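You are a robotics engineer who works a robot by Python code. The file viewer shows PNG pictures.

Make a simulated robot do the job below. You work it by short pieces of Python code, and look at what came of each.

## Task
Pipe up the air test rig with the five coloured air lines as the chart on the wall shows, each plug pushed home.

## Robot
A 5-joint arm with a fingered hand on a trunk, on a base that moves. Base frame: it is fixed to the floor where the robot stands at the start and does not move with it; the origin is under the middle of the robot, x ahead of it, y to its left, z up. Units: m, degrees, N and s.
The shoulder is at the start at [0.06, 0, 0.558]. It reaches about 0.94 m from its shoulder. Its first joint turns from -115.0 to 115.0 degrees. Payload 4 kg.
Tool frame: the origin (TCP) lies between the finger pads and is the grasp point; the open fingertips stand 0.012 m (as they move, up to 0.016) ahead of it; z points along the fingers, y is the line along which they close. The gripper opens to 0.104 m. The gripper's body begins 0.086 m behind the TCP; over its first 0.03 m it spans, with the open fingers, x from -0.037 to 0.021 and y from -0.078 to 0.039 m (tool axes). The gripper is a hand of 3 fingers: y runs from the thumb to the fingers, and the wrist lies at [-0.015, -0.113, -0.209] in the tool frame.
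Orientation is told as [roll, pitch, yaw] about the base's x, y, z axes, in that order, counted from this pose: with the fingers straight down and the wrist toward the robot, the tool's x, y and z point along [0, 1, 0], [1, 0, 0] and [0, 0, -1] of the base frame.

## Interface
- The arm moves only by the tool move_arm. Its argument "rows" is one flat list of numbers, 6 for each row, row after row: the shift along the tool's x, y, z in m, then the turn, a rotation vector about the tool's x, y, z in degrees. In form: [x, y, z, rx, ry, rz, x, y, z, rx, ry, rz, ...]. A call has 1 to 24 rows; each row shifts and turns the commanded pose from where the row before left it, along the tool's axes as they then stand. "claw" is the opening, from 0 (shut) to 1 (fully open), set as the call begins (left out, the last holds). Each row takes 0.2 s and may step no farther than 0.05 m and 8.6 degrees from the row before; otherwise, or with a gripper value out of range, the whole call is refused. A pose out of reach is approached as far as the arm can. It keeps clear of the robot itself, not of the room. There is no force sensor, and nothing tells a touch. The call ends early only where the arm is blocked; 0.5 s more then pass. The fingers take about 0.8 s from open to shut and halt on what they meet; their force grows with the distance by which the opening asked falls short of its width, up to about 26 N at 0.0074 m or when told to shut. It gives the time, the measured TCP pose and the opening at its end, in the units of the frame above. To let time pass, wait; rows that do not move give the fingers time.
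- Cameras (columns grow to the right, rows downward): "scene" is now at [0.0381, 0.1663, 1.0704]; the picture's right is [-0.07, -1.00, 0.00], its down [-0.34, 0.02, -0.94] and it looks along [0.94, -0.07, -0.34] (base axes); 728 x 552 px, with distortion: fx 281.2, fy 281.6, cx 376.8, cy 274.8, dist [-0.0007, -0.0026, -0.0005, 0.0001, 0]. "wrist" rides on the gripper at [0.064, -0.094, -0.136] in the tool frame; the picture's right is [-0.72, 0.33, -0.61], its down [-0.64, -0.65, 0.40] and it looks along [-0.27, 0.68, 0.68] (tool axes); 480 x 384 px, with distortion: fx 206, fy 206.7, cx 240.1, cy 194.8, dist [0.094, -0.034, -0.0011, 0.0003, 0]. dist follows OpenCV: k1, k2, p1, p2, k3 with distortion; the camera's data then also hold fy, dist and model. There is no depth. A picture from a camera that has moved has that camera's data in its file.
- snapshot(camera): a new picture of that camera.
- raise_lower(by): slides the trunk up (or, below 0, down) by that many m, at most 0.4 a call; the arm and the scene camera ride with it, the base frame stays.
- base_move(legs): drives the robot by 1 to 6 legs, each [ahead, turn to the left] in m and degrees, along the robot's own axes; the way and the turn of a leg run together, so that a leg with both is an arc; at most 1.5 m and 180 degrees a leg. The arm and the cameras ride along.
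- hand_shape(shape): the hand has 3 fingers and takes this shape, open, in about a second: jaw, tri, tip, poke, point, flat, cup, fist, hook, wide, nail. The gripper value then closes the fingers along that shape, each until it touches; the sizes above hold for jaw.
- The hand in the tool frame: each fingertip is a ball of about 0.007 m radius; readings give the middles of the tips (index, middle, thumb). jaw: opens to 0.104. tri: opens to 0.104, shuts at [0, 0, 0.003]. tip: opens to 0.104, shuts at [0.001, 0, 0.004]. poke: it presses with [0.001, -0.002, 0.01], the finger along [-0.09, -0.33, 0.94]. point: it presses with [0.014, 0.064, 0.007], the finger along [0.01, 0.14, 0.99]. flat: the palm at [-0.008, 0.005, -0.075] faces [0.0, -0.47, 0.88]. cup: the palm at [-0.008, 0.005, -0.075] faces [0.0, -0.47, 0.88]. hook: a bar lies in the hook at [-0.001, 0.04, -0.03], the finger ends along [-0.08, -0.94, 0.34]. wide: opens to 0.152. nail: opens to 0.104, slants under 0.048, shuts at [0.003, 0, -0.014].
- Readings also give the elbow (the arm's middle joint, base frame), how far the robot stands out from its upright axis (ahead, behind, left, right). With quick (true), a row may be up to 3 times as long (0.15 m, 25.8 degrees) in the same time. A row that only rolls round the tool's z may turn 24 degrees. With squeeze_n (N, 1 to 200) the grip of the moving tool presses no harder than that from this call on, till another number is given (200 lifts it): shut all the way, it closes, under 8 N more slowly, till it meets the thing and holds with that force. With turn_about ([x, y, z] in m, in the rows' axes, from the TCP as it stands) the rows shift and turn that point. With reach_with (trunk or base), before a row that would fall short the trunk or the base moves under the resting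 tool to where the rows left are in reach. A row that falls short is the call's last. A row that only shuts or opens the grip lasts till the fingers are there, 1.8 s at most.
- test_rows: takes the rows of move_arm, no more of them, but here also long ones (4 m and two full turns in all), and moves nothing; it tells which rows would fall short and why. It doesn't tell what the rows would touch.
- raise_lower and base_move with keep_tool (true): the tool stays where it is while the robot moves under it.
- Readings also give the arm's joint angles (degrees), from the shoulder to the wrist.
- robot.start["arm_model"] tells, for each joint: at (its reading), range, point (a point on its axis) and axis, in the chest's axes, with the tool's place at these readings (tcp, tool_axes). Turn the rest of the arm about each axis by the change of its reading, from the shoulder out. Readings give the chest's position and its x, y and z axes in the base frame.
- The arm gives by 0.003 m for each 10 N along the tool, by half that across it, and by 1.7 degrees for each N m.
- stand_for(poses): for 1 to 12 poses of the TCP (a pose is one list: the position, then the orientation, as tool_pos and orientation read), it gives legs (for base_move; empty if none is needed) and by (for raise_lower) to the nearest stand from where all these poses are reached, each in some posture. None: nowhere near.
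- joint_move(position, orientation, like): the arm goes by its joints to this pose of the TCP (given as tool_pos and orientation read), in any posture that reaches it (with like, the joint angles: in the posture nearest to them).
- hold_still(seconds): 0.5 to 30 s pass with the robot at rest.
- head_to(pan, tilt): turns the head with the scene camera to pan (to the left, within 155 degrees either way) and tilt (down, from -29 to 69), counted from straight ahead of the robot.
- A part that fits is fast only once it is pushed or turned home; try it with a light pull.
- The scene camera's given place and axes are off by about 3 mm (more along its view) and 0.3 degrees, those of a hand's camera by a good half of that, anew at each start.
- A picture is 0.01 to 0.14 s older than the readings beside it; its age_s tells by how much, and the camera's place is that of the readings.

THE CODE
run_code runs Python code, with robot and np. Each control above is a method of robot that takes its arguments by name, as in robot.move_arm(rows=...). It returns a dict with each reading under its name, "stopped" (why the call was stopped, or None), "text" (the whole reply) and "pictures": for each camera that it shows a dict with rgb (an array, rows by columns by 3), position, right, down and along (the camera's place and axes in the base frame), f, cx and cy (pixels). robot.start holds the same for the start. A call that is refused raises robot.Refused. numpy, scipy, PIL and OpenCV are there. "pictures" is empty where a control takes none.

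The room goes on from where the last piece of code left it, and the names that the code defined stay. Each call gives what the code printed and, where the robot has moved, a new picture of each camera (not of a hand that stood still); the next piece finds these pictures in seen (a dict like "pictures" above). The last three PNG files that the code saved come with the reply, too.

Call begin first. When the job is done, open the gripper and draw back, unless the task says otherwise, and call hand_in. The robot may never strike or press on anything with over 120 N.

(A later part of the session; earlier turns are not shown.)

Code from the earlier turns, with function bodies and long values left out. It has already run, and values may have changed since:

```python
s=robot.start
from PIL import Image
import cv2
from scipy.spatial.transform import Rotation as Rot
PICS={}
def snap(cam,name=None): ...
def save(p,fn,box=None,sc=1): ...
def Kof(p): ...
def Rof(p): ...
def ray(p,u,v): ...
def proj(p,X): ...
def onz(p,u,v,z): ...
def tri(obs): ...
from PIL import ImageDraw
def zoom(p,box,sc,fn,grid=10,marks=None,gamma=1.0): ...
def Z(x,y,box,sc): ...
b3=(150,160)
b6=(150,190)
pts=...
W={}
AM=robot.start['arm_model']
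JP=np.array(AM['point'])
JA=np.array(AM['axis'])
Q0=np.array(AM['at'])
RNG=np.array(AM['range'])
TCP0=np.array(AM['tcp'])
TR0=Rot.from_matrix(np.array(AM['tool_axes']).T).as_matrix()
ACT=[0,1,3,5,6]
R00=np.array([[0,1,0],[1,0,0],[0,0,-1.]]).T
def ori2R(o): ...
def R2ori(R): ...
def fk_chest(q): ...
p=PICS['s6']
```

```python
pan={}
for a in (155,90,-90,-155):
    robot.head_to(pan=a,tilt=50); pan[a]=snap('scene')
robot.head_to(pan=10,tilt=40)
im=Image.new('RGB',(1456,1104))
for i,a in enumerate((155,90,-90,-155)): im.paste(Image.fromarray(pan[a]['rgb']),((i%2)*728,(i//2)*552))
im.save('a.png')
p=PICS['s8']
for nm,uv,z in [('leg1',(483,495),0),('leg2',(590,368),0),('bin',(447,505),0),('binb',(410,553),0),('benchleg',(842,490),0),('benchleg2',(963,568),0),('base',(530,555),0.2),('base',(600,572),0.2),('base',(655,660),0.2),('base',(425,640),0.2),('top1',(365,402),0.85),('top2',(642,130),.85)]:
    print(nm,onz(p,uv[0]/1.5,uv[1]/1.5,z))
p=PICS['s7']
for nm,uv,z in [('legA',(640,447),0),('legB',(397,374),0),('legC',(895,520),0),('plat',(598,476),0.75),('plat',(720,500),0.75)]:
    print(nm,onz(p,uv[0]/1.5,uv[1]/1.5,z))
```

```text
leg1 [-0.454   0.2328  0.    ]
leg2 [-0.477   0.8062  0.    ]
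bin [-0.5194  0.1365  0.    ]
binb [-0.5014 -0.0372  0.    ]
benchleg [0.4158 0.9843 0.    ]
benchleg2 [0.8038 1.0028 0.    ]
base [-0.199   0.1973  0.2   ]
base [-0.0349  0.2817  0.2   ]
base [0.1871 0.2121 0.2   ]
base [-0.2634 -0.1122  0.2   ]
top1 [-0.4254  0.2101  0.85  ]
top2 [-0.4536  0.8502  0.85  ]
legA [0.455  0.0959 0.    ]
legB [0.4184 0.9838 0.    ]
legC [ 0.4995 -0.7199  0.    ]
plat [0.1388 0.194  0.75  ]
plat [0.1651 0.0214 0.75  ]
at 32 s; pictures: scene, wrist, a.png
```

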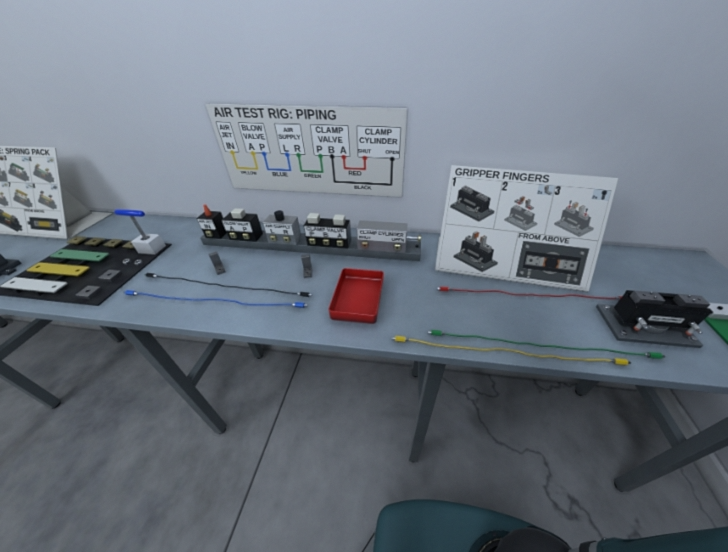

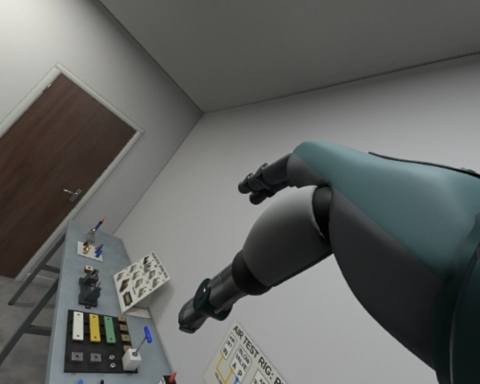

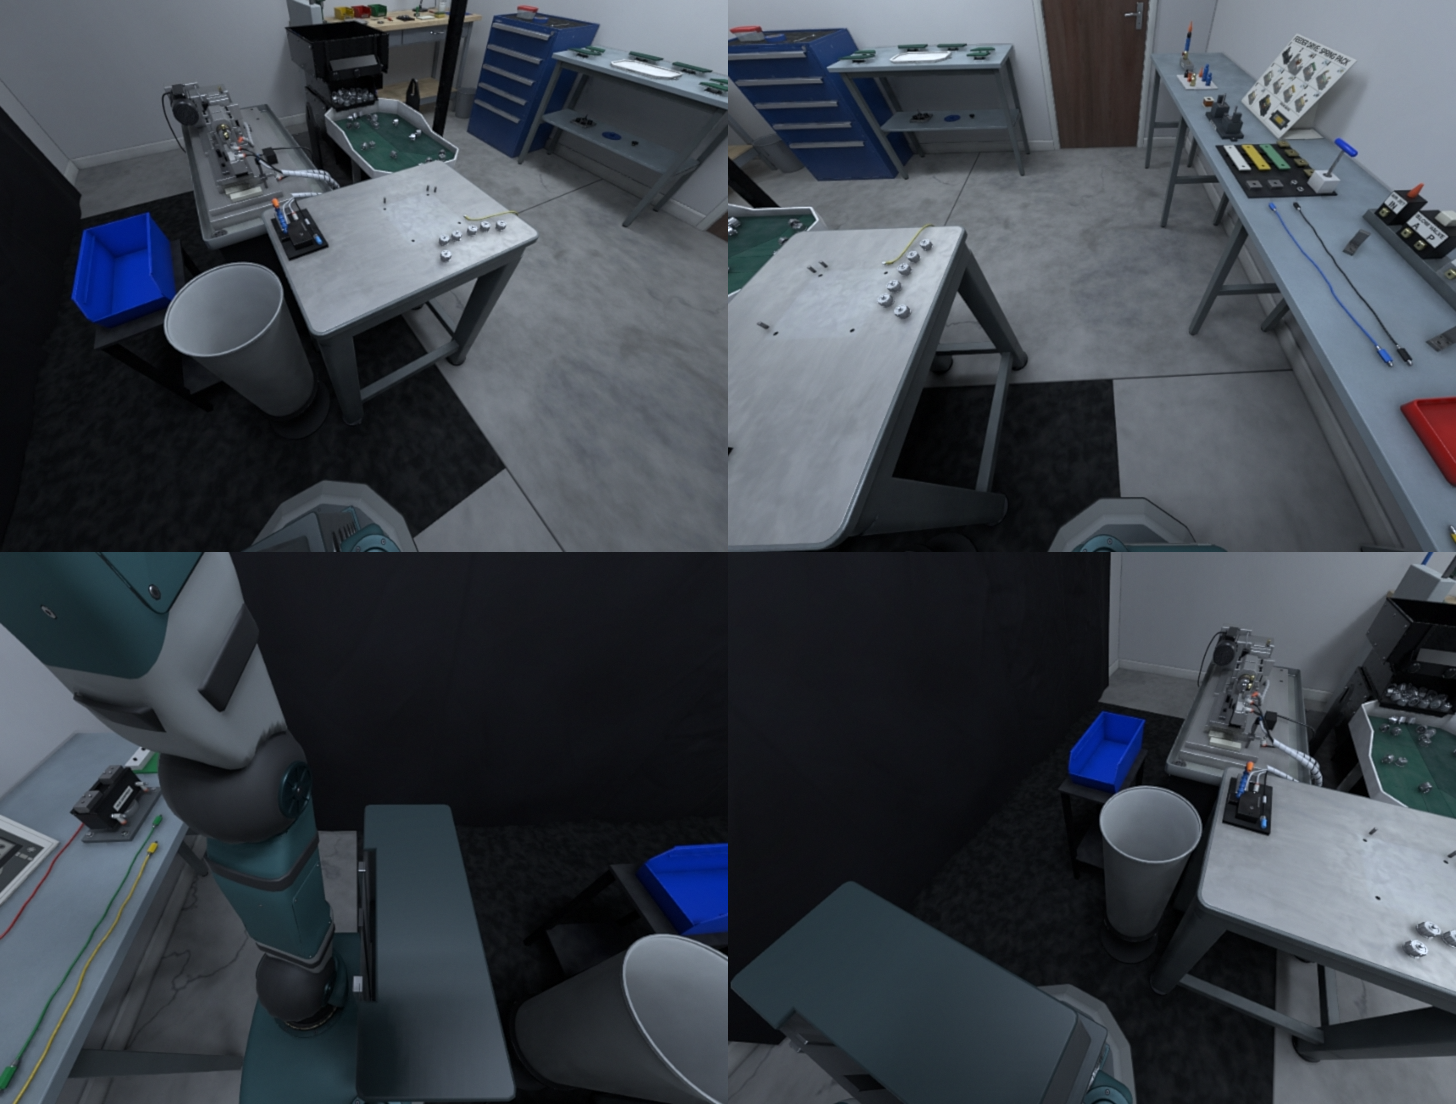

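```python
import time
from scipy.optimize import least_squares
S={}
def upd(r):
    S['r']=r;S['p']=np.array(r['tool_pos'],float);S['R']=ori2R(r['orientation']);S['q']=np.array(r['joint angles'],float)
    S['cp']=np.array(r['chest position'],float);S['cR']=Rot.from_matrix(np.array(r['chest axes']).T).as_matrix()
    if r.get('stopped'): print('STOPPED:',r['stopped'])
    return r
def st():
    r=S['r'];print('t',r['time'],'p',S['p'],'ori',r['orientation'],'q',S['q'][ACT],'open',r['opening'],'base',r['robot x, y, heading'],'chest',S['cp'])
def q7(x):
    q=np.zeros(7);q[ACT]=x;return q
def fk(q,cp=None,cR=None):
    cp=S['cp'] if cp is None else cp;cR=S['cR'] if cR is None else cR
    p,R,pts=fk_chest(q);return cp+cR@p,cR@R,[cp+cR@x for x in pts]
def nrm(v): v=np.array(v,float);return v/np.linalg.norm(v)
def iksolve(res,q0,cp=None,cR=None):
    lo=RNG[ACT,0];hi=RNG[ACT,1]
    f=lambda x:res(*fk(q7(x),cp,cR)[:2])
    o=least_squares(f,np.clip(np.array(q0)[ACT],lo+.01,hi-.01),bounds=(lo,hi),xtol=1e-10,ftol=1e-10,gtol=1e-12)
    return q7(o.x),float(np.linalg.norm(o.fun))
def ik(p,a,d,q0=None,pt=(0,0,0),cp=None,cR=None):
    # tool point pt to p, tool axis a to world direction d
    a=nrm(a);d=nrm(d);pt=np.array(pt,float);p=np.array(p,float)
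    return iksolve(lambda P,R:np.r_[P+R@pt-p,0.2*(R@a-d)],S['q'] if q0 is None else q0,cp,cR)
def jm(q):
    p,R,_=fk(q)
    r=upd(robot.joint_move(position=[float(x) for x in p],orientation=[float(x) for x in R2ori(R)],like=[float(x) for x in q]));return r
upd(robot.hold_still(seconds=0.5));st()
print(fk(S['q'])[0])
q,e=ik([0.42,0.21,0.95],[0,0,1],[0,0,-1],q7([-25,10,100,30,0]));print(q,e,fk(q))
jm(q);st();print(fk(S['q'])[0])
```

```text
t 32.6 p [0.1392 0.2812 1.5624] ori [10.8, -56.5, 63.2] q [-71.8 -17.3  42.4  60.7   5.7] open 0.1035 base [0.0032, -0.0035, 0.3] chest [ 0.0034 -0.      0.9074]
[0.1337 0.2799 1.5626]
[-28.2582 -13.6878   0.     123.6731   0.      33.0234   0.0047] 1.3045975295032166e-12 (array([0.42, 0.21, 0.95]), array([[-0.4734,  0.8808, -0.    ],
       [ 0.8808,  0.4734, -0.    ],
       [-0.    , -0.    , -1.    ]]), [array([ 0.0612, -0.    ,  0.8067]), array([0.0612, 0.    , 0.9067]), array([ 0.0224, -0.0208,  1.2453]), array([0.3273, 0.1429, 1.1593]), array([0.3643, 0.1629, 1.1034])])
t 35.8 p [0.4194 0.2099 0.9509] ori [0.0, -0.1, 28.5] q [-28.3 -14.2 123.9  33.   -0.1] open 0.1035 base [0.0032, -0.0035, 0.3] chest [ 0.0034 -0.      0.9074]
[0.4186 0.2095 0.952 ]
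at 36 s; pictures: scene, wrist
```

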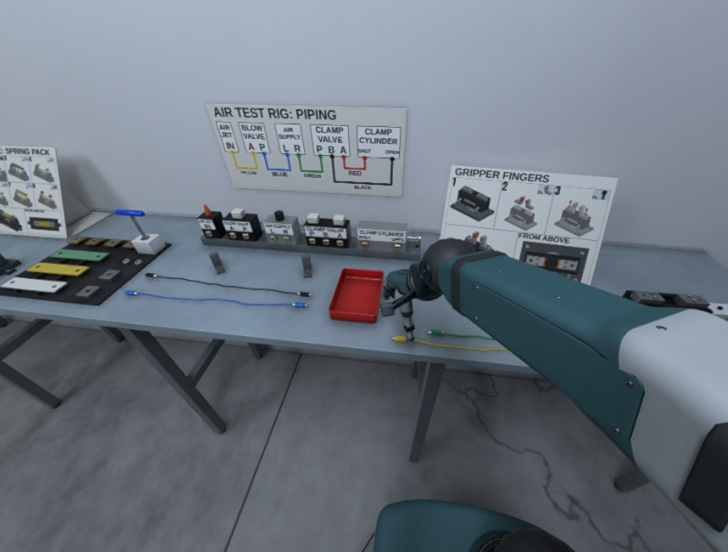

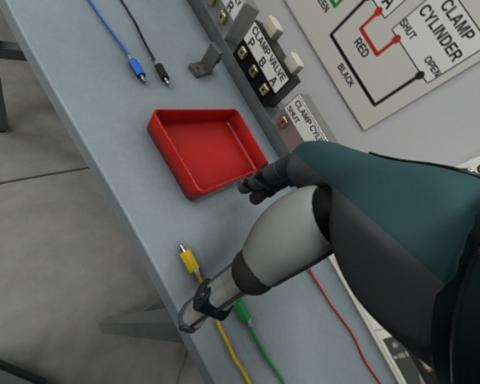

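```python
def rows_from(poses,p0=None,R0=None):
    p0=S['p'] if p0 is None else p0;R0=S['R'] if R0 is None else R0
    rows=[]
    for p,R in poses:
        rows.append(list(R0.T@(p-p0))+list(np.degrees(Rot.from_matrix(R0.T@R).as_rotvec())));p0,R0=p,R
    return rows
def send(rows,**kw):
    r=upd(robot.move_arm(rows=[float(x) for row in rows for x in row],**kw));return r
def slerpv(a,b,f):
    a=nrm(a);b=nrm(b);ax=np.cross(a,b);n=np.linalg.norm(ax)
    if n<1e-9: return a
    return Rot.from_rotvec(ax/n*np.arctan2(n,a@b)*f).apply(a)
def path(p,a,d,pt=(0,0,0),step=0.03,rstep=6):
    pt=np.array(pt,float);a=nrm(a);p=np.array(p,float);d=nrm(d)
    p0=S['p']+S['R']@pt;d0=S['R']@a
    n=max(1,int(np.ceil(max(np.linalg.norm(p-p0)/step,np.degrees(np.arccos(np.clip(d0@d,-1,1)))/rstep))))
    while True:
        q=S['q'];out=[];ok=True;pp,RR=S['p'],S['R'];worst=0
        for i in range(1,n+1):
            q,e=ik(p0+(p-p0)*i/n,a,slerpv(d0,d,i/n),q,pt);worst=max(worst,e)
            P,R,_=fk(q);out.append((P,R,q))
            if np.linalg.norm(P-pp)>0.048 or np.degrees(Rot.from_matrix(RR.T@R).magnitude())>8.2: ok=False
            pp,RR=P,R
        if ok or n>150: break
        n=int(n*1.4)+1
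    return out,worst,ok
def runposes(out,**kw):
    for i in range(0,len(out),24):
        r=send(rows_from([(o[0],o[1]) for o in out[i:i+24]]),**kw)
        if r.get('stopped'): return False
    return True
def go(p,a,d,pt=(0,0,0),step=0.03,rstep=6,v=True,**kw):
    out,worst,ok=path(p,a,d,pt,step,rstep)
    if worst>5e-4 or not ok: raise Exception(f'unreachable {worst} {ok} {out[-1][2]}')
    res=runposes(out,**kw)
    if v: print('go err mm',1000*(S['p']+S['R']@np.array(pt,float)-np.array(p)),'deg %.2f'%np.degrees(np.arccos(np.clip((S['R']@nrm(a))@nrm(d),-1,1))),'q',S['q'][ACT],'open',S['r']['opening'])
    return res
EX,EY,EZ=np.eye(3)
go([0.44,0.17,0.885],EZ,-EZ);print(S['r']['text'])
p=snap('wrist','w0');print(proj(p,W['yel']))
zoom(p,(130,130,290,290),6,'a.png',20)
```

```text
go err mm [-0.4  0.1  1. ] deg 0.41 q [-22.3 -10.5 131.6  21.7   0.4] open 0.1035
time: 37.0
tool_pos: [0.4396, 0.1701, 0.886]
orientation: [0.4, 0.1, 22.0]
opening: 0.1035
shape: jaw
fingertips: [[0.0064, 0.0579, 0.0034], [-0.0101, 0.0591, 0.0042], [-0.0002, -0.0589, 0.0019]]
joint angles: [-22.3, -10.5, 0.0, 131.6, 0.0, 21.7, 0.4]
elbow: [0.0359, -0.0107, 1.2469]
joints allow a turn about the tool's z of: [0.0, 0.0]
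trunk travel left (down, up): [-0.421, 0.569]
robot x, y, heading: [0.0032, -0.0035, 0.3]
stands out: [0.517, 0.286, 0.326, 0.326]
chest position: [0.0035, -0.0, 0.9074]
chest axes: [[1.0, 0.0, -0.004], [0.0, 1.0, -0.0001], [0.004, 0.0001, 1.0]]
head pan, tilt: [10.1, 40.1]
[187.6565 216.6845]
at 37 s; pictures: scene, wrist, a.png
```

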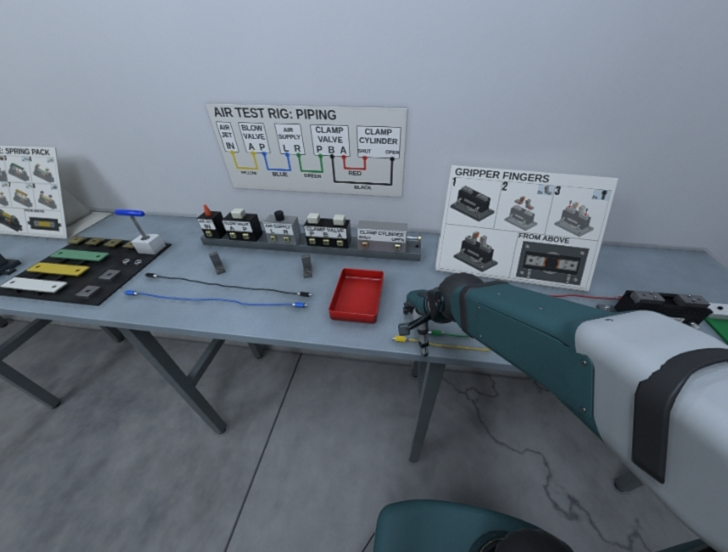

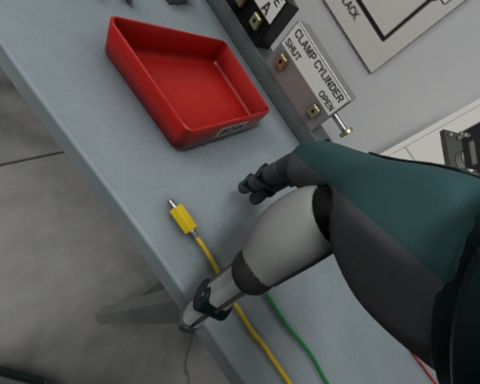

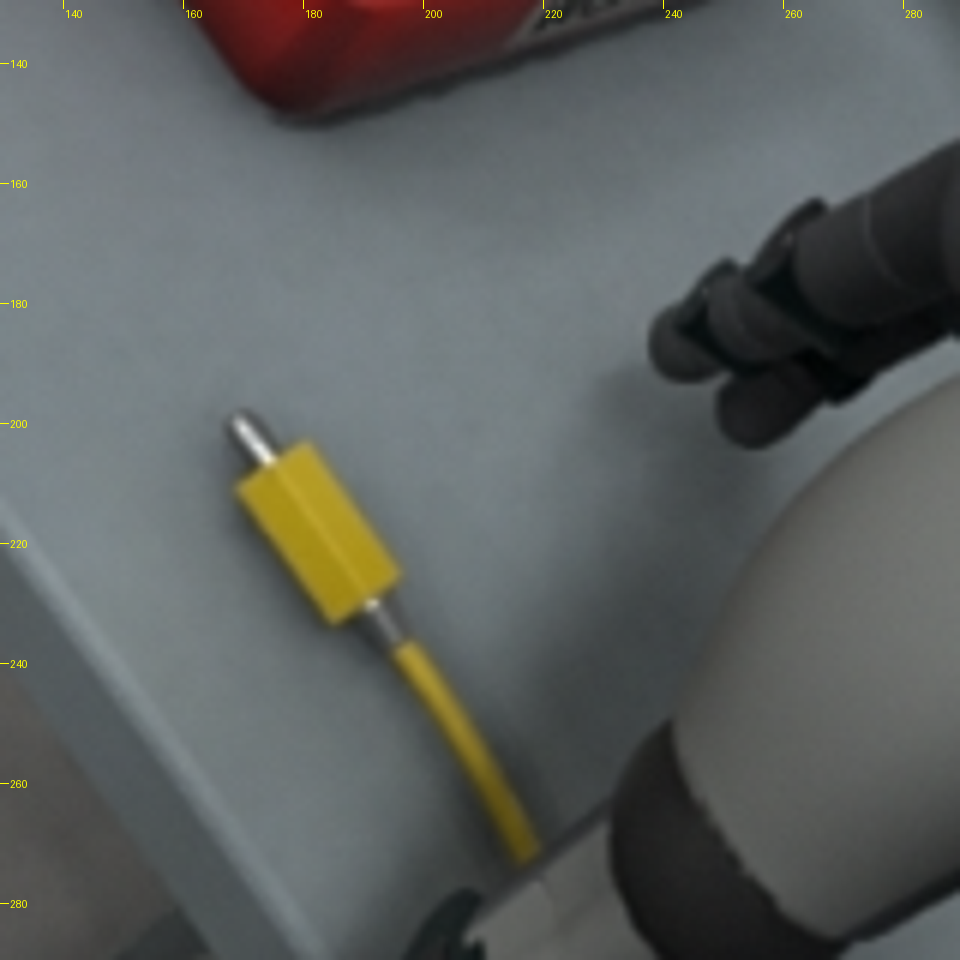

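```python
p=PICS['w0']
CAMt=S['R'].T@(p['position']-S['p']);CAMR=Rof(p)@S['R'];print(CAMt,CAMR)
def gj(q,step=0.04,rstep=7.5,**kw):
    q0=S['q'].copy();n=1
    while True:
        out=[];pp,RR=S['p'],S['R'];ok=True
        for i in range(1,n+1):
            qi=q0+(q-q0)*i/n;P,R,_=fk(qi);out.append((P,R,qi))
            if np.linalg.norm(P-pp)>step or np.degrees(Rot.from_matrix(RR.T@R).magnitude())>rstep: ok=False;break
            pp,RR=P,R
        if ok:break
        n=int(n*1.2)+1
    return runposes(out,**kw)
def wcam(P,R):
    c=dict(PICS['w0']);c['position']=P+R@CAMt;M=CAMR@R.T;c['right'],c['down'],c['along']=M;return c
HP=np.array([[x,y,z] for x in(-.04,.03) for y in(-.075,.075) for z in(.012,-.12)]+[[.1,-.1,-.13],[.06,-.13,-.13],[-.015,-.113,-.209]])
def safe(q):
    P,R,_=fk(q);X=P+HP@R.T
    return X[:,2].min()>0.92 and X[:,0].max()<0.65
rng=np.random.default_rng(1);cands=[]
tg=[np.array([0.73,0.30,0.92]),np.array([0.72,0.0,1.0])]
while len(cands)<150:
    q=q7([rng.uniform(-45,20),rng.uniform(-10,45),rng.uniform(70,135),rng.uniform(-30,85),rng.uniform(-110,110)])
    if not safe(q): continue
    P,R,_=fk(q)
    if P[0]<0.38 or P[2]>1.15: continue
    c=wcam(P,R);good=0
    for T in tg:
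        if (T-c['position'])@c['along']<0.12 or np.linalg.norm(T-c['position'])>0.42: continue
        u,v=proj(c,T)
        if (50<u<230 and 50<v<300) or (50<u<420 and 40<v<120): good+=1
    if good: cands.append(q)
cands=np.array(cands)
sel=[0]
for i in range(17):
    d=np.min([np.linalg.norm((cands-cands[j])*[2,1,0,1,0,1,1],axis=1) for j in sel],axis=0);sel.append(int(d.argmax()))
Qs=sorted([cands[j] for j in sel],key=lambda q:q[6])
for q in Qs: print(q[ACT].round(0),fk(q)[0])
print([all(safe(a+(b-a)*f) for f in np.linspace(0,1,12)) for a,b in zip(Qs,Qs[1:])])
```

```text
[ 0.0649 -0.0948 -0.135 ] [[-0.7198  0.3256 -0.6131]
 [-0.6401 -0.6528  0.4051]
 [-0.2683  0.6841  0.6784]]
[ -31.    4.  114.  -28. -105.] [0.6208 0.2894 1.1019]
[ -12.   -1.   82.   62. -101.] [0.5688 0.0657 1.1479]
[-21.  -9. 110.  18. -76.] [0.5725 0.1644 1.0839]
[-37.  10.  76.  39. -53.] [0.5657 0.3607 1.1355]
[ 12.   8.  88.  73. -46.] [ 0.4986 -0.1122  1.0016]
[ 11.  -8. 129. -10. -32.] [ 0.5676 -0.1059  0.9783]
[-18.  -3. 100.  34. -14.] [0.5645 0.165  1.0523]
[-32.  -1. 120. -15. -14.] [0.5474 0.3157 1.0204]
[-18.   9.  79.  76.   8.] [0.5092 0.1628 1.0471]
[15.  5. 78. 73. 14.] [ 0.5318 -0.0985  1.0958]
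[  2.  -9. 116.  37.  26.] [0.5141 0.0161 0.9772]
[-27. -10. 112.  53.  74.] [0.4333 0.2339 0.9966]
[ 14.  -4. 134. -21.  79.] [ 0.5907 -0.091   0.9759]
[-14.  -7. 125.   1.  85.] [0.5729 0.1679 1.0112]
[ 11.  -8. 104.  46.  93.] [ 0.5626 -0.0619  1.0725]
[ 14.  12.  73.  84. 103.] [ 0.5753 -0.098   1.0729]
[-43.   4. 111.  -7. 106.] [0.4991 0.4524 1.0746]
[-16.   2.  80.  66. 109.] [0.5777 0.1771 1.1455]
[False, True, True, False, True, False, False, False, False, True, True, False, False, False, True, False, False]
at 37 s; pictures: none, as the robot has not moved
```

```python
def psafe(a,b): return all(safe(a+(b-a)*f) for f in np.linspace(0,1,15))
go([0.44,0.17,1.0],EZ,-EZ)
CAL=[]
def rec(cam='wrist'):
    p=snap(cam);p=dict(p);p['P']=S['p'].copy();p['R']=S['R'].copy();p['q']=S['q'].copy();p['cp']=S['cp'].copy();p['cR']=S['cR'].copy();p['cam']=cam;p['rd']=S['r'];return p
for q in Qs:
    a=S['q'].copy()
    way=None
    if psafe(a,q): way=[q]
    else:
        for k in range(300):
            m=(a+q)/2+q7([0,rng.uniform(-20,5),rng.uniform(-20,10),rng.uniform(-10,40),0]);m[1]=max(m[1],-15)
            if m[5]<95 and psafe(a,m) and psafe(m,q): way=[m,q];break
    if way is None: print('skip');continue
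    for w in way: gj(w)
    upd(robot.hold_still(seconds=0.5))
    c=rec();CAL.append(c)
    P,R,_=fk(S['q'])
    print((S['q']-q)[ACT].round(1),'fk-rd',(1000*(P-S['p'])).round(1),np.degrees(Rot.from_matrix(S['R'].T@R).as_rotvec()).round(2),'cam',(1000*S['R'].T@(c['position']-S['p'])).round(1),np.degrees(Rot.from_matrix((Rof(c)@S['R']).T@CAMR).as_rotvec()).round(2))
im=Image.new('RGB',(480*4,384*3))
for i,c in enumerate(CAL[:12]): im.paste(Image.fromarray(c['rgb']),((i%4)*480,(i//4)*384))
im.save('a.png')
```

```text
go err mm [ 1.6 -3.  -2.3] deg 0.30 q [-21.9 -15.7 117.3  41.2  -0.6] open 0.1039
[-0.3 -0.5  0.1  0.3 -0. ] fk-rd [-2.7  0.6  1.7] [-0.01 -0.2   0.02] cam [  64.3  -93.2 -134.6] [-0.04 -0.01 -0.02]
[ -9.3 -13.4  12.3 -33.8  -1.9] fk-rd [-3.5 -0.3  1.5] [ 0.01 -0.04  0.1 ] cam [  63.6  -93.9 -135.5] [-0.04  0.05  0.  ]
[-0.1 -0.7  0.8 -0.  -0. ] fk-rd [-3.  -0.3  1.8] [ 0.   -0.37 -0.02] cam [  63.4  -94.  -134.5] [ 0.12 -0.17 -0.11]
[-0.3 -0.8  0.6  0.2 -0.1] fk-rd [-2.8 -0.5  1. ] [ 0.14 -0.23 -0.08] cam [  63.   -93.2 -133.9] [ 0.21 -0.18 -0.11]
[ 0.1 -1.1  0.9  0.   0.5] fk-rd [-2.3 -0.7  1.7] [-0.27 -0.14  0.14] cam [  64.6  -93.9 -135.1] [ 0.03  0.   -0.02]
[ 0.2 -0.1  0.1 -0.1 -0.5] fk-rd [-3.  -0.7  2. ] [-0.23 -0.11  0.31] cam [  64.4  -93.4 -134.4] [0.07 0.02 0.18]
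[-0.1 -0.8  0.6 -0.4 -0.1] fk-rd [-3.5  0.5  1.7] [-0.1  -0.25  0.13] cam [  63.9  -93.3 -134.7] [ 0.21 -0.23  0.05]
[-0.1 -0.4  0.3  0.4 -0.1] fk-rd [-2.8 -0.   1.8] [-0.22 -0.1  -0.1 ] cam [  63.6  -94.6 -135.5] [ 0.05  0.15 -0.03]
[-0.2 -1.3  0.9 -0.3  0.7] fk-rd [-2.2 -0.2  1.2] [-0.26  0.07 -0.03] cam [  63.1  -93.3 -135.7] [-0.02  0.08 -0.15]
[-0.3 -0.5  0.4 -0.1  0.1] fk-rd [-2.7  0.5  2.3] [-0.18  0.09 -0.08] cam [  65.7  -93.2 -136.9] [-0.02 -0.03 -0.14]
[ 0.4 -0.5  0.3 -0.1 -0.2] fk-rd [-2.1  0.1  0.9] [-0.25 -0.02 -0.01] cam [  64.2  -93.4 -134.2] [ 0.   -0.2   0.02]
[-0.6 -0.3 -0.1  0.2  0.6] fk-rd [-2.9 -1.1  1.5] [-0.2   0.07 -0.18] cam [  64.5  -93.6 -136.4] [-0.02  0.03 -0.07]
[ 0.3 -0.7  0.4  0.4 -0.2] fk-rd [-1.9 -0.3  0.6] [-0.1   0.23 -0.07] cam [  63.2  -93.7 -134.8] [-0.    0.03 -0.04]
[-0.1 -0.8  0.6 -0.2 -0.2] fk-rd [-2.6 -0.1  0.7] [-0.05  0.09 -0.04] cam [  64.3  -93.5 -134.1] [-0.03 -0.1   0.16]
[ 0.1 -0.5  0.   0.3 -0.1] fk-rd [-2.4 -0.9  2.4] [ 0.15  0.32 -0.11] cam [  64.9  -92.7 -133.5] [0.21 0.04 0.07]
[ 0.  -0.1  0.  -0.2 -0.1] fk-rd [-2.2  0.1  2.3] [ 0.12  0.17 -0.12] cam [  66.6  -94.9 -134.5] [ 0.07 -0.02  0.02]
[-0.7 -0.  -0.1 -0.4  0. ] fk-rd [-3.4 -0.6  2.9] [ 0.03  0.11 -0.28] cam [  64.4  -93.6 -136.9] [ 0.01 -0.04 -0.07]
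[-0.1 -0.3  0.5 -0.3  0.5] fk-rd [-4.  -0.9  2.1] [-0.05  0.09 -0.29] cam [  64.3  -94.8 -136.4] [-0.1  -0.06 -0.1 ]
at 103 s; pictures: scene, wrist, a.png
```

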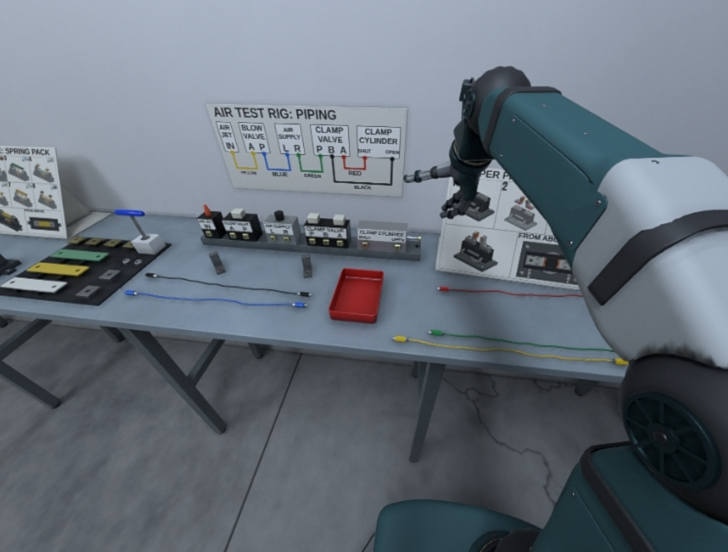

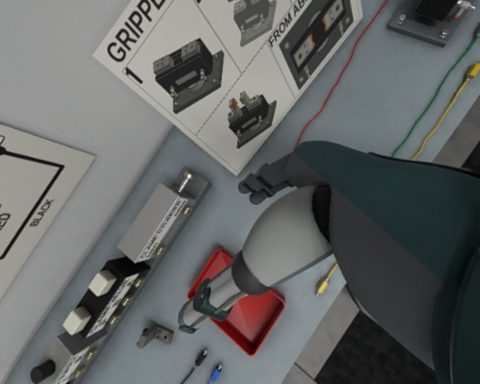

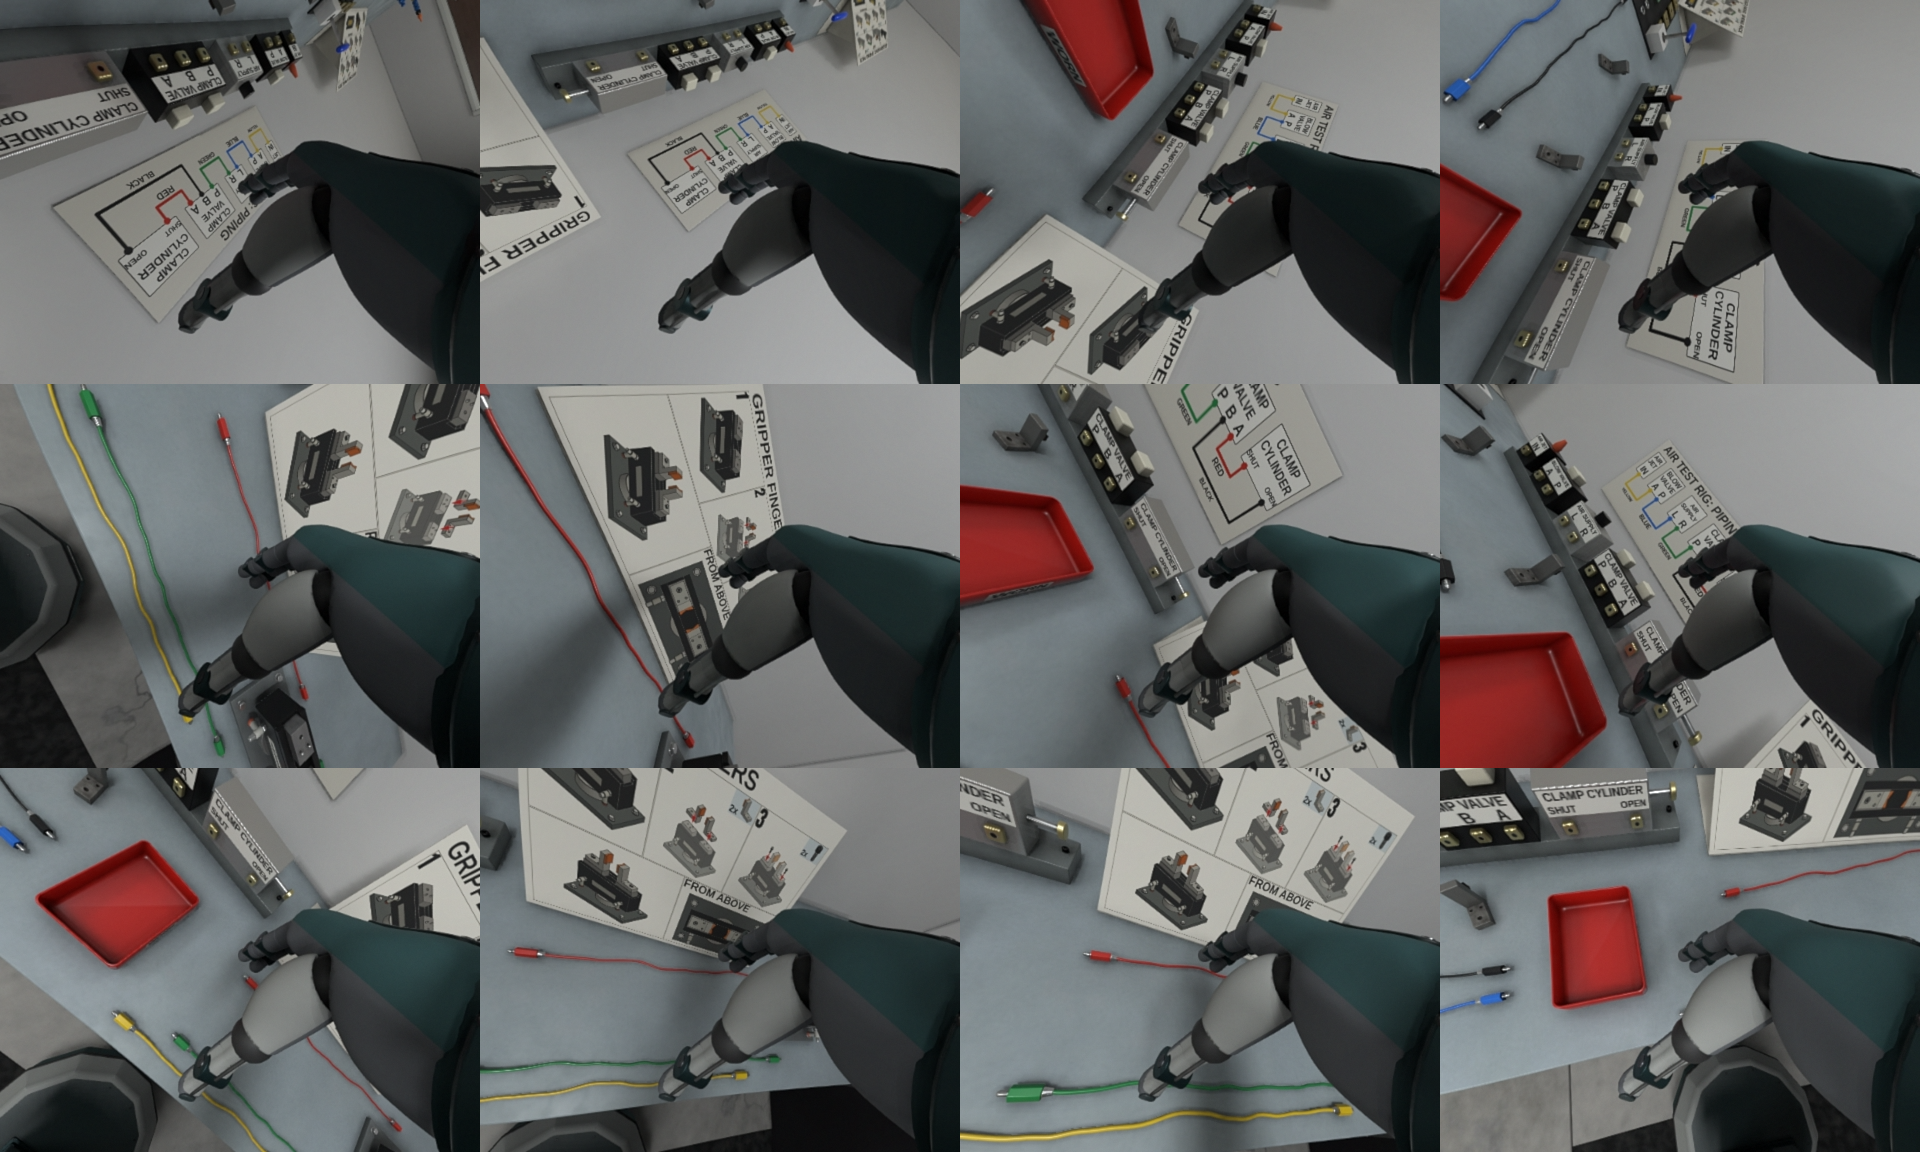

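```python
print(CAL[1]['rd']['text']);print(CAL[1]['rd'].keys())
mask=np.full((384,480),255,np.uint8)
cv2.fillPoly(mask,[np.array([[232,180],[295,135],[380,145],[480,165],[480,384],[420,384],[325,265],[250,305],[185,342],[170,325],[195,275],[235,245],[250,212]])],0)
sift=cv2.SIFT_create(contrastThreshold=0.02)
def feats(c,m=None):
    g=cv2.cvtColor(c['rgb'],cv2.COLOR_RGB2GRAY);g=cv2.resize(g,None,fx=2,fy=2,interpolation=cv2.INTER_CUBIC)
    mm=None if m is None else cv2.resize(m,None,fx=2,fy=2,interpolation=cv2.INTER_NEAREST)
    k,d=sift.detectAndCompute(g,mm)
    uv=(np.array([x.pt for x in k])-0.25+0.5)/2-0.5
    n=cv2.undistortPoints(uv[:,None,:],Kof(c),np.array(c['dist'],float))[:,0]
    return uv,n,d,np.array([x.size for x in k])/2
views=CAL+[PICS[k] for k in('s0','s3','s4','s5','s6','s7','s1','s2')]
F=[feats(c,mask if i<len(CAL) else None) for i,c in enumerate(views)]
bf=cv2.BFMatcher();M=[]
for i in range(len(views)):
    for j in range(i+1,len(views)):
        ms=bf.knnMatch(F[i][2],F[j][2],k=2)
        oi,oj=views[i]['position'],views[j]['position']
        if np.linalg.norm(oi-oj)<0.04: continue
        for m,n in ms:
            if m.distance<0.75*n.distance and F[i][3][m.queryIdx]<9 and F[j][3][m.trainIdx]<9:
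                di=nrm(Rof(views[i]).T@np.r_[F[i][1][m.queryIdx],1]);dj=nrm(Rof(views[j]).T@np.r_[F[j][1][m.trainIdx],1])
                t=np.linalg.lstsq(np.c_[di,-dj],oj-oi,rcond=None)[0]
                Xi,Xj=oi+t[0]*di,oj+t[1]*dj
                if t.min()>0.08 and np.linalg.norm(Xi-Xj)<0.012 and 0.4<Xi[0]<0.98 and 0.84<Xi[2]<1.35 and -0.5<Xi[1]<1:
                    M.append((i,m.queryIdx,j,m.trainIdx))
print(len(M))
par={}
def find(x):
    while par.setdefault(x,x)!=x: x=par[x]
    return x
for i,a,j,b in M: par[find((i,a))]=find((j,b))
tr={}
for x in list(par): tr.setdefault(find(x),[]).append(x)
TR=[t for t in tr.values() if len(t)>=3 and len({i for i,_ in t})==len(t)]
print(len(TR),np.bincount([i for t in TR for i,_ in t]))
```

```text
time: 45.9
tool_pos: [0.559, 0.1485, 1.2644]
orientation: [-82.8, 20.6, 77.2]
opening: 0.1039
shape: jaw
fingertips: [[0.0064, 0.0579, 0.0034], [-0.0101, 0.0591, 0.0042], [-0.0002, -0.0589, 0.0019]]
joint angles: [-20.9, -14.7, 0.0, 94.5, 0.0, 27.9, -102.7]
elbow: [0.0132, -0.0181, 1.2472]
trunk travel left (down, up): [-0.421, 0.569]
robot x, y, heading: [0.0032, -0.0035, 0.3]
stands out: [0.588, 0.286, 0.326, 0.326]
chest position: [0.0035, -0.0, 0.9074]
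chest axes: [[1.0, 0.0, -0.0039], [0.0, 1.0, -0.0001], [0.0039, 0.0001, 1.0]]
head pan, tilt: [10.1, 40.1]
dict_keys(['stopped', 'text', 'time', 'tool_pos', 'orientation', 'opening', 'shape', 'fingertips', 'joint angles', 'elbow', 'trunk travel left (down, up)', 'robot x, y, heading', 'stands out', 'chest position', 'chest axes', 'head pan, tilt', 'pictures'])
25026
2260 [350 481 489 338 197 275 447 488 181 389 401 147 452 523 460 248 371 230 791 855 766 587 766 350 497 384]
at 103 s; pictures: none, as the robot has not moved
```

```python
def BA(views,F,TR,isw,sp=0.0007,sr=0.12,iters=8,mount0=None,fixmount=False,verbose=True):
    nv=len(views);oi=np.array([i for t in TR for i,_ in t]);ok=np.array([k for k,t in enumerate(TR) for _ in t])
    on=np.array([F[i][1][a] for t in TR for i,a in t]);ff=np.array([views[i]['f'] for i in oi])
    R0=np.array([Rot.from_matrix(Rof(v)).as_matrix() for v in views]);P0=np.array([v['position'] for v in views]);isw=np.array(isw)
    def poses(x):
        m=np.where(isw[:,None],x[None,:6],x[None,6:12])+x[12:].reshape(nv,6)
        R=Rot.from_rotvec(m[:,3:]).as_matrix().transpose(0,2,1)@R0
        P=P0+np.einsum('nij,ni->nj',R0,m[:,:3]);return P,R
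    w=np.ones(len(oi))
    def pts(P,R):
        d=np.einsum('nij,ni->nj',R[oi],np.c_[on,np.ones(len(on))]);d/=np.linalg.norm(d,axis=1)[:,None]
        Mx=np.eye(3)-d[:,:,None]*d[:,None,:];ww=w.copy()
        for _ in range(2):
            A=np.zeros((len(TR),3,3));b=np.zeros((len(TR),3))
            np.add.at(A,ok,Mx*ww[:,None,None]**2);np.add.at(b,ok,np.einsum('nij,nj->ni',Mx,P[oi])*ww[:,None]**2)
            X=np.linalg.solve(A+1e-9*np.eye(3),b[:,:,None])[:,:,0];ww=w*ff/np.linalg.norm(X[ok]-P[oi],axis=1)/500
        return X
    def rp(x):
        P,R=poses(x);X=pts(P,R);c=np.einsum('nij,nj->ni',R[oi],X[ok]-P[oi]);return (c[:,:2]/c[:,2:]-on)*ff[:,None]
    sig=np.r_[[.002]*3,[np.radians(.2)]*3,[.003,.003,.005],[np.radians(.3)]*3,np.tile([sp]*3+[np.radians(sr)]*3,nv)]
    x=np.zeros(12+6*nv);x0=x.copy()
    if mount0 is not None: x[:12]=mount0;x0[:12]=mount0
    if fixmount: sig[:12]=1e-6
    res=lambda x:np.r_[(rp(x)*w[:,None]).ravel()/0.5,(x-x0)/sig]
    for it in range(iters):
        e=np.linalg.norm(rp(x),axis=1);c=max(0.4,2.5*0.6**it);w=1/(1+(e/c)**2)
        r0=res(x);J=np.array([(res(x+1e-6*np.eye(len(x))[k])-r0)/1e-6 for k in range(len(x))]).T
        x=x-np.linalg.solve(J.T@J,J.T@r0)
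        if verbose: print(it,np.median(e).round(3),(1000*x[:3]).round(2),np.degrees(x[3:6]).round(3),(1000*x[6:9]).round(2),np.degrees(x[9:12]).round(3))
    return x,poses(x),np.sqrt(np.diag(np.linalg.inv(J.T@J)))
t0=time.time()
TRs=[t for t in TR if len(t)>=4]
x,(BP,BR),sd=BA(views,F,TRs,[i<len(CAL) for i in range(len(views))],iters=7)
print(time.time()-t0,sd[:12]*np.tile([1000]*3+[57.3]*3,2))
print((x[12:].reshape(-1,6)*([1000]*3+[57.3]*3)).round(2))
```

```text
0 1.73 [2.56 1.16 4.75] [-0.107  0.039 -0.101] [ 1.26 -0.28 -7.71] [0.021 0.054 0.057]
1 0.211 [2.71 1.31 4.8 ] [-0.089  0.029 -0.095] [ 1.52 -0.91 -8.5 ] [-0.027  0.047  0.046]
2 0.189 [2.72 1.32 4.86] [-0.089  0.026 -0.089] [ 1.58 -1.01 -8.58] [-0.035  0.043  0.048]
3 0.182 [2.73 1.31 4.9 ] [-0.091  0.022 -0.087] [ 1.62 -1.01 -8.55] [-0.035  0.04   0.05 ]
4 0.171 [2.74 1.28 4.95] [-0.093  0.018 -0.085] [ 1.66 -1.01 -8.49] [-0.035  0.037  0.052]
5 0.162 [2.74 1.27 4.98] [-0.095  0.015 -0.084] [ 1.66 -1.02 -8.47] [-0.036  0.037  0.053]
6 0.157 [2.75 1.26 4.99] [-0.096  0.014 -0.084] [ 1.66 -1.03 -8.46] [-0.036  0.037  0.053]
12.384275197982788 [0.2907 0.2399 0.4228 0.0387 0.0372 0.0465 0.4896 0.6131 0.6153 0.057  0.053  0.0573]
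[[-0.1  -0.14 -0.03 -0.02  0.03 -0.04]
 [-0.6   0.27 -0.28 -0.08 -0.02  0.04]
 [-0.39 -0.11  0.1   0.08  0.02  0.07]
 [-0.26 -0.16 -0.75  0.03 -0.01  0.1 ]
 [ 0.93  0.01  0.63 -0.04  0.08  0.06]
 [ 0.54  0.16 -0.79  0.03  0.09 -0.06]
 [-0.29 -0.42 -0.25  0.04 -0.07  0.06]
 [ 0.1  -0.08  0.88  0.03 -0.01 -0.08]
 [-0.05 -0.12  0.27 -0.01 -0.05 -0.01]
 [ 0.09  0.69  0.39 -0.16  0.02  0.04]
 [-0.04 -0.32  0.08  0.06 -0.06 -0.01]
 [ 0.18  0.37  0.24 -0.07  0.07 -0.07]
 [-0.64  0.05  0.75 -0.02 -0.04  0.03]
 [ 0.42 -0.33 -0.    0.08 -0.1  -0.05]
 [ 0.48 -0.22 -1.05  0.08  0.06 -0.03]
 [ 0.73  0.13 -0.25  0.04  0.09 -0.04]
 [-0.71  0.33  0.41 -0.09 -0.06 -0.02]
 [-0.06  0.04  0.25 -0.01 -0.03 -0.02]
 [-0.12  0.11 -0.08 -0.02 -0.01 -0.  ]
 [-0.02  0.03  0.09 -0.02  0.    0.  ]
 [ 0.41  0.06  0.28  0.02 -0.    0.01]
 [-0.27  0.17 -0.32  0.   -0.01  0.  ]
 [ 0.06 -0.07  0.02 -0.    0.01  0.  ]
 [ 0.07 -0.19 -0.1   0.06  0.02 -0.01]
 [ 0.03 -0.16  0.36 -0.02  0.04  0.01]
 [-0.07 -0.   -0.43 -0.02 -0.05 -0.01]]
at 103 s; pictures: none, as the robot has not moved
```

```python
MOUNT=x[:12].copy()
def corr(c,cam=None):
    if c.get('corr'): return c
    c=dict(c);m=MOUNT[:6] if c['rgb'].shape[1]==480 else MOUNT[6:]
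    R0=Rot.from_matrix(Rof(c)).as_matrix();c['position']=np.array(c['position'])+R0.T@m[:3]
    c['right'],c['down'],c['along']=Rot.from_rotvec(m[3:]).as_matrix().T@R0;c['corr']=True;return c
VW=[]
for i,v in enumerate(views):
    c=dict(v);c['position']=BP[i];c['right'],c['down'],c['along']=BR[i];c['corr']=True;VW.append(c)
# camera in tool frame
CT=np.array([c['R'].T@(corr(c)['position']-c['P']) for c in CAL]);print(CT.mean(0),CT.std(0))
CR=Rot.from_matrix([Rof(corr(c))@c['R'] for c in CAL]).mean().as_matrix();CT=CT.mean(0);print(CR)
def toolcam(c):
    c=dict(c);c['position']=CT;c['right'],c['down'],c['along']=CR;return c
def wcam(P,R):
    c=dict(PICS['w0']);c['position']=P+R@CT;c['right'],c['down'],c['along']=CR@R.T;c['corr']=True;return c
tc=toolcam(PICS['w0'])
zoom(tc,(160,150,290,345),5,'a.png',20,marks=proj(tc,S['r']['fingertips']),gamma=0.6)
for k in W:
    pass
for k,(a,b) in pts.items():
    X,e=tri([(VW[19],*Z(*a,b3,4)),(VW[22],*Z(*b,b6,4))]);W[k]=X;print(k,X,e)
def tiles(items,fn,half=20,sc=8,cols=4,gamma=0.8):
    # items: (pic, centre uv, marks)
    n=len(items);w=2*half*sc;im=Image.new('RGB',(w*min(cols,n),w*((n+cols-1)//cols)))
    boxes=[]
    for i,(c,uv,mk) in enumerate(items):
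        u,v=int(round(uv[0])),int(round(uv[1]));box=(u-half,v-half,u+half,v+half);boxes.append(box)
        zoom(c,box,sc,'/tmp/t.png',10,marks=mk,gamma=gamma);im.paste(Image.open('/tmp/t.png'),((i%cols)*w,(i//cols)*w))
    im.save(fn);return boxes
it=[]
for i,c in enumerate(VW[:18]):
    for k in('OPEN','SHUT','cA'):
        d=np.linalg.norm(W[k]-c['position']);uv=proj(c,W[k])
        if d<0.33 and 15<uv[0]<465 and 15<uv[1]<370 and mask[int(uv[1]),int(uv[0])]: it.append((d,i,k,uv))
it.sort(key=lambda t:t[0]);it=it[:12];print([(round(t[0],2),t[1],t[2]) for t in it])
tiles([(VW[t[1]],t[3],None) for t in it],'b.png',half=22,sc=8)
```

```text
[ 0.0601 -0.0902 -0.1329] [0.0009 0.0006 0.001 ]
[[-0.7184  0.327  -0.614 ]
 [-0.6412 -0.6535  0.4022]
 [-0.2698  0.6826  0.6791]]
IN [0.6982 0.8604 0.9053] [0.0002, 0.0002]
bA [0.7036 0.7799 0.905 ] [0.0002, 0.0002]
bP [0.706  0.7341 0.9047] [0.0001, 0.0001]
L [0.7096 0.6427 0.9052] [0.0004, 0.0004]
R [0.7129 0.5992 0.9041] [0.0002, 0.0002]
cP [0.7152 0.5139 0.9047] [0.0003, 0.0003]
cB [0.7193 0.4708 0.9042] [0.0, 0.0]
cA [0.7236 0.4274 0.9035] [0.0004, 0.0004]
SHUT [0.7263 0.349  0.9034] [0.0, 0.0]
OPEN [0.7358 0.2487 0.9032] [0.0001, 0.0001]
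blk [0.5327 0.4767 0.8569] [0.0, 0.0]
blu [0.491  0.4743 0.8579] [0.0007, 0.0007]
yel [0.4282 0.2027 0.8586] [0.0001, 0.0001]
grn [0.4621 0.12   0.8573] [0.0003, 0.0003]
red [0.6196 0.1007 0.8576] [0.0, 0.0]
trayFL [0.4635 0.3816 0.885 ] [0.0, 0.0]
trayFR [0.4676 0.2653 0.8856] [0.0003, 0.0003]
trayBL [0.6234 0.3898 0.8851] [0.0009, 0.0009]
trayBR [0.6321 0.2754 0.8848] [0.0, 0.0]
clip1top [0.6076 0.7836 0.9008] [0.0004, 0.0004]
clip1foot [0.5801 0.7594 0.8506] [0.0002, 0.0002]
clip2top [0.6498 0.5108 0.8976] [0.0, 0.0]
clip2foot [0.6061 0.4955 0.8521] [0.0004, 0.0004]
railR [0.7486 0.1758 0.8504] [0.0002, 0.0002]
jet [0.7373 0.8637 0.9883] [0.0007, 0.0007]
[(np.float64(0.31), 0, 'SHUT')]
at 103 s; pictures: a.png, t.png, b.png
```

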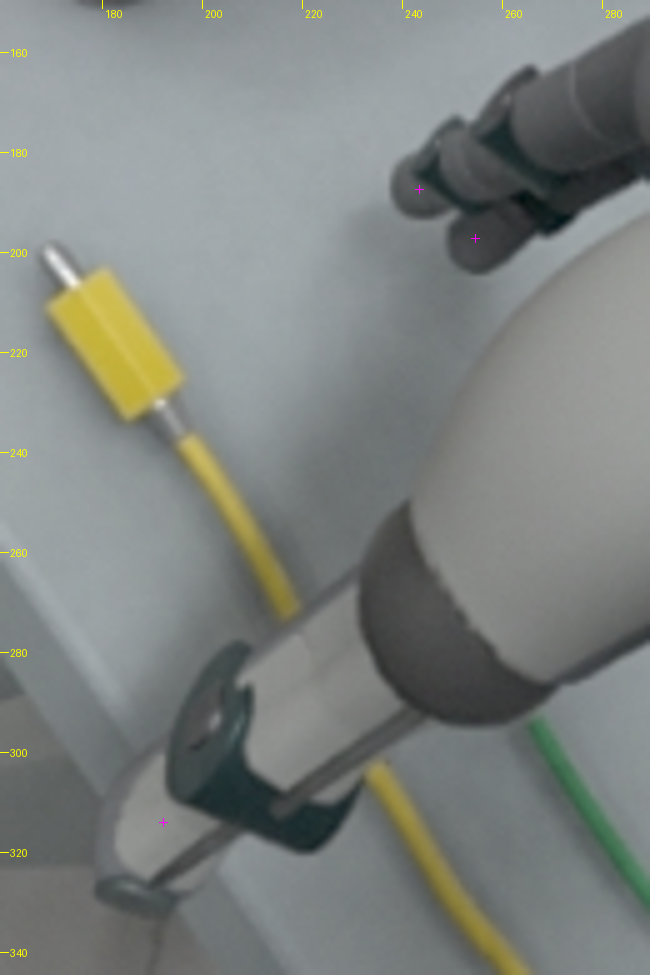

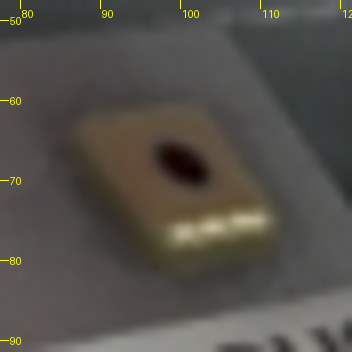

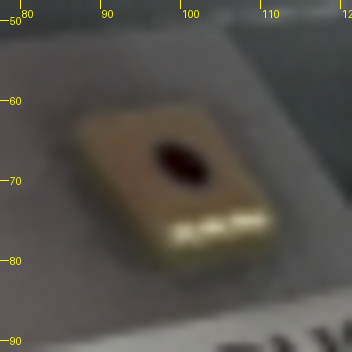

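```python
STD=('time','tool_pos','orientation','opening','shape','fingertips','joint angles','elbow','trunk travel','robot x','stands out','chest','head pan','joints allow')
def upd(r):
    S['r']=r;S['p']=np.array(r['tool_pos'],float);S['R']=ori2R(r['orientation']);S['q']=np.array(r['joint angles'],float)
    S['cp']=np.array(r['chest position'],float);S['cR']=Rot.from_matrix(np.array(r['chest axes']).T).as_matrix()
    S['odd']=[l for l in r['text'].split('\n') if l.strip() and not l.startswith(STD)]
    if r.get('stopped') or S['odd']: print('!!',r['stopped'],S['odd'])
    return r
def zoomim(p,box,sc,grid=10,marks=None,gamma=1.0,lines=None):
    a=p['rgb']
    if gamma!=1: a=(255*(a/255.)**gamma).astype(np.uint8)
    im=Image.fromarray(a).crop(box); im=im.resize((int(im.width*sc),int(im.height*sc)),Image.BICUBIC)
    d=ImageDraw.Draw(im);T=lambda u,v:((u-box[0]+.5)*sc,(v-box[1]+.5)*sc)
    if grid:
        for u in range((box[0]//grid+1)*grid,box[2],grid):
            x=T(u,0)[0]; d.line([(x,0),(x,8)],fill=(255,255,0)); d.text((x+2,8),str(u),fill=(255,255,0))
        for v in range((box[1]//grid+1)*grid,box[3],grid):
            y=T(0,v)[1]; d.line([(0,y),(8,y)],fill=(255,255,0)); d.text((10,y-5),str(v),fill=(255,255,0))
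    if marks is not None:
        for (u,v) in np.atleast_2d(marks):
            x,y=T(u,v);d.line([(x-4,y),(x+4,y)],fill=(255,0,255));d.line([(x,y-4),(x,y+4)],fill=(255,0,255))
    for L in lines or []: d.line([T(*uv) for uv in L],fill=(0,255,255))
    return im
def zoom(p,box,sc,fn,grid=10,marks=None,gamma=1.0,lines=None): zoomim(p,box,sc,grid,marks,gamma,lines).save(fn)
def sheet(ims,fn,cols=4):
    w=max(i.width for i in ims);h=max(i.height for i in ims);im=Image.new('RGB',(w*min(cols,len(ims)),h*((len(ims)+cols-1)//cols)))
    for k,i in enumerate(ims): im.paste(i,((k%cols)*w,(k//cols)*h))
    im.save(fn)
def around(c,uv,half=20,sc=8,**kw):
    u,v=int(round(uv[0])),int(round(uv[1]));return zoomim(c,(u-half,v-half,u+half,v+half),sc,**kw)
gj(q7([-16,-10,100,60,100]));gj(q7([-16,-10,110,50,0]));st()
def claw(w,n=1,**kw): return send([[0]*6]*n,claw=float(np.clip(w/0.104,0,1)),**kw)
for w in (0.05,0.035,0.028,0.022,0.012):
    r=claw(w);r=upd(robot.hold_still(seconds=0.5));print(w,r['opening'],r['fingertips'])
c=rec()
def plugl(c0,a,y,L=0.026,w=0.012):
    a=nrm(a);y=nrm(y-a*(a@y));z=np.cross(a,y);c0=np.array(c0);Ls=[]
    sq=[(1,1),(1,-1),(-1,-1),(-1,1),(1,1)]
    for sgn in(1,-1): Ls.append([c0+a*sgn*L/2+y*i*w/2+z*j*w/2 for i,j in sq])
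    for i,j in sq[:4]: Ls.append([c0+a*sg*L/2+y*i*w/2+z*j*w/2 for sg in(1,-1)])
    Ls.append([c0+a*L/2,c0+a*(L/2+0.011)]);return Ls
t=np.radians(10)
sheet([zoomim(c,(180,190,300,300),6,20,gamma=0.7,lines=[proj(tc,L) for L in plugl([-0.002,0,0.008],[sg*np.cos(t),0,np.sin(t)],EY)]) for sg in(1,-1)],'a.png')
```

```text
t 107.1 p [0.4617 0.127  0.9999] ori [-0.1, 7.2, 16.0] q [-15.7 -10.5 110.3  50.2  -0.2] open 0.1039 base [0.0032, -0.0035, 0.3] chest [ 0.0035 -0.      0.9074]
0.05 0.0494 [[0.0063, 0.0324, 0.0043], [-0.0116, 0.0322, 0.0027], [-0.0001, -0.0314, 0.0038]]
0.035 0.034 [[0.005, 0.0256, 0.0034], [-0.0113, 0.0253, 0.0035], [0.0006, -0.0263, 0.0034]]
0.028 0.0264 [[0.0056, 0.0204, 0.0033], [-0.0117, 0.0211, 0.0043], [-0.0007, -0.0223, 0.0036]]
0.022 0.0244 [[0.0061, 0.018, 0.0045], [-0.0113, 0.0183, 0.0044], [0.0001, -0.0185, 0.0018]]
0.012 0.0104 [[0.006, 0.0123, 0.0034], [-0.0103, 0.0135, 0.0046], [-0.0001, -0.0138, 0.0026]]
at 116 s; pictures: scene, wrist, a.png
```

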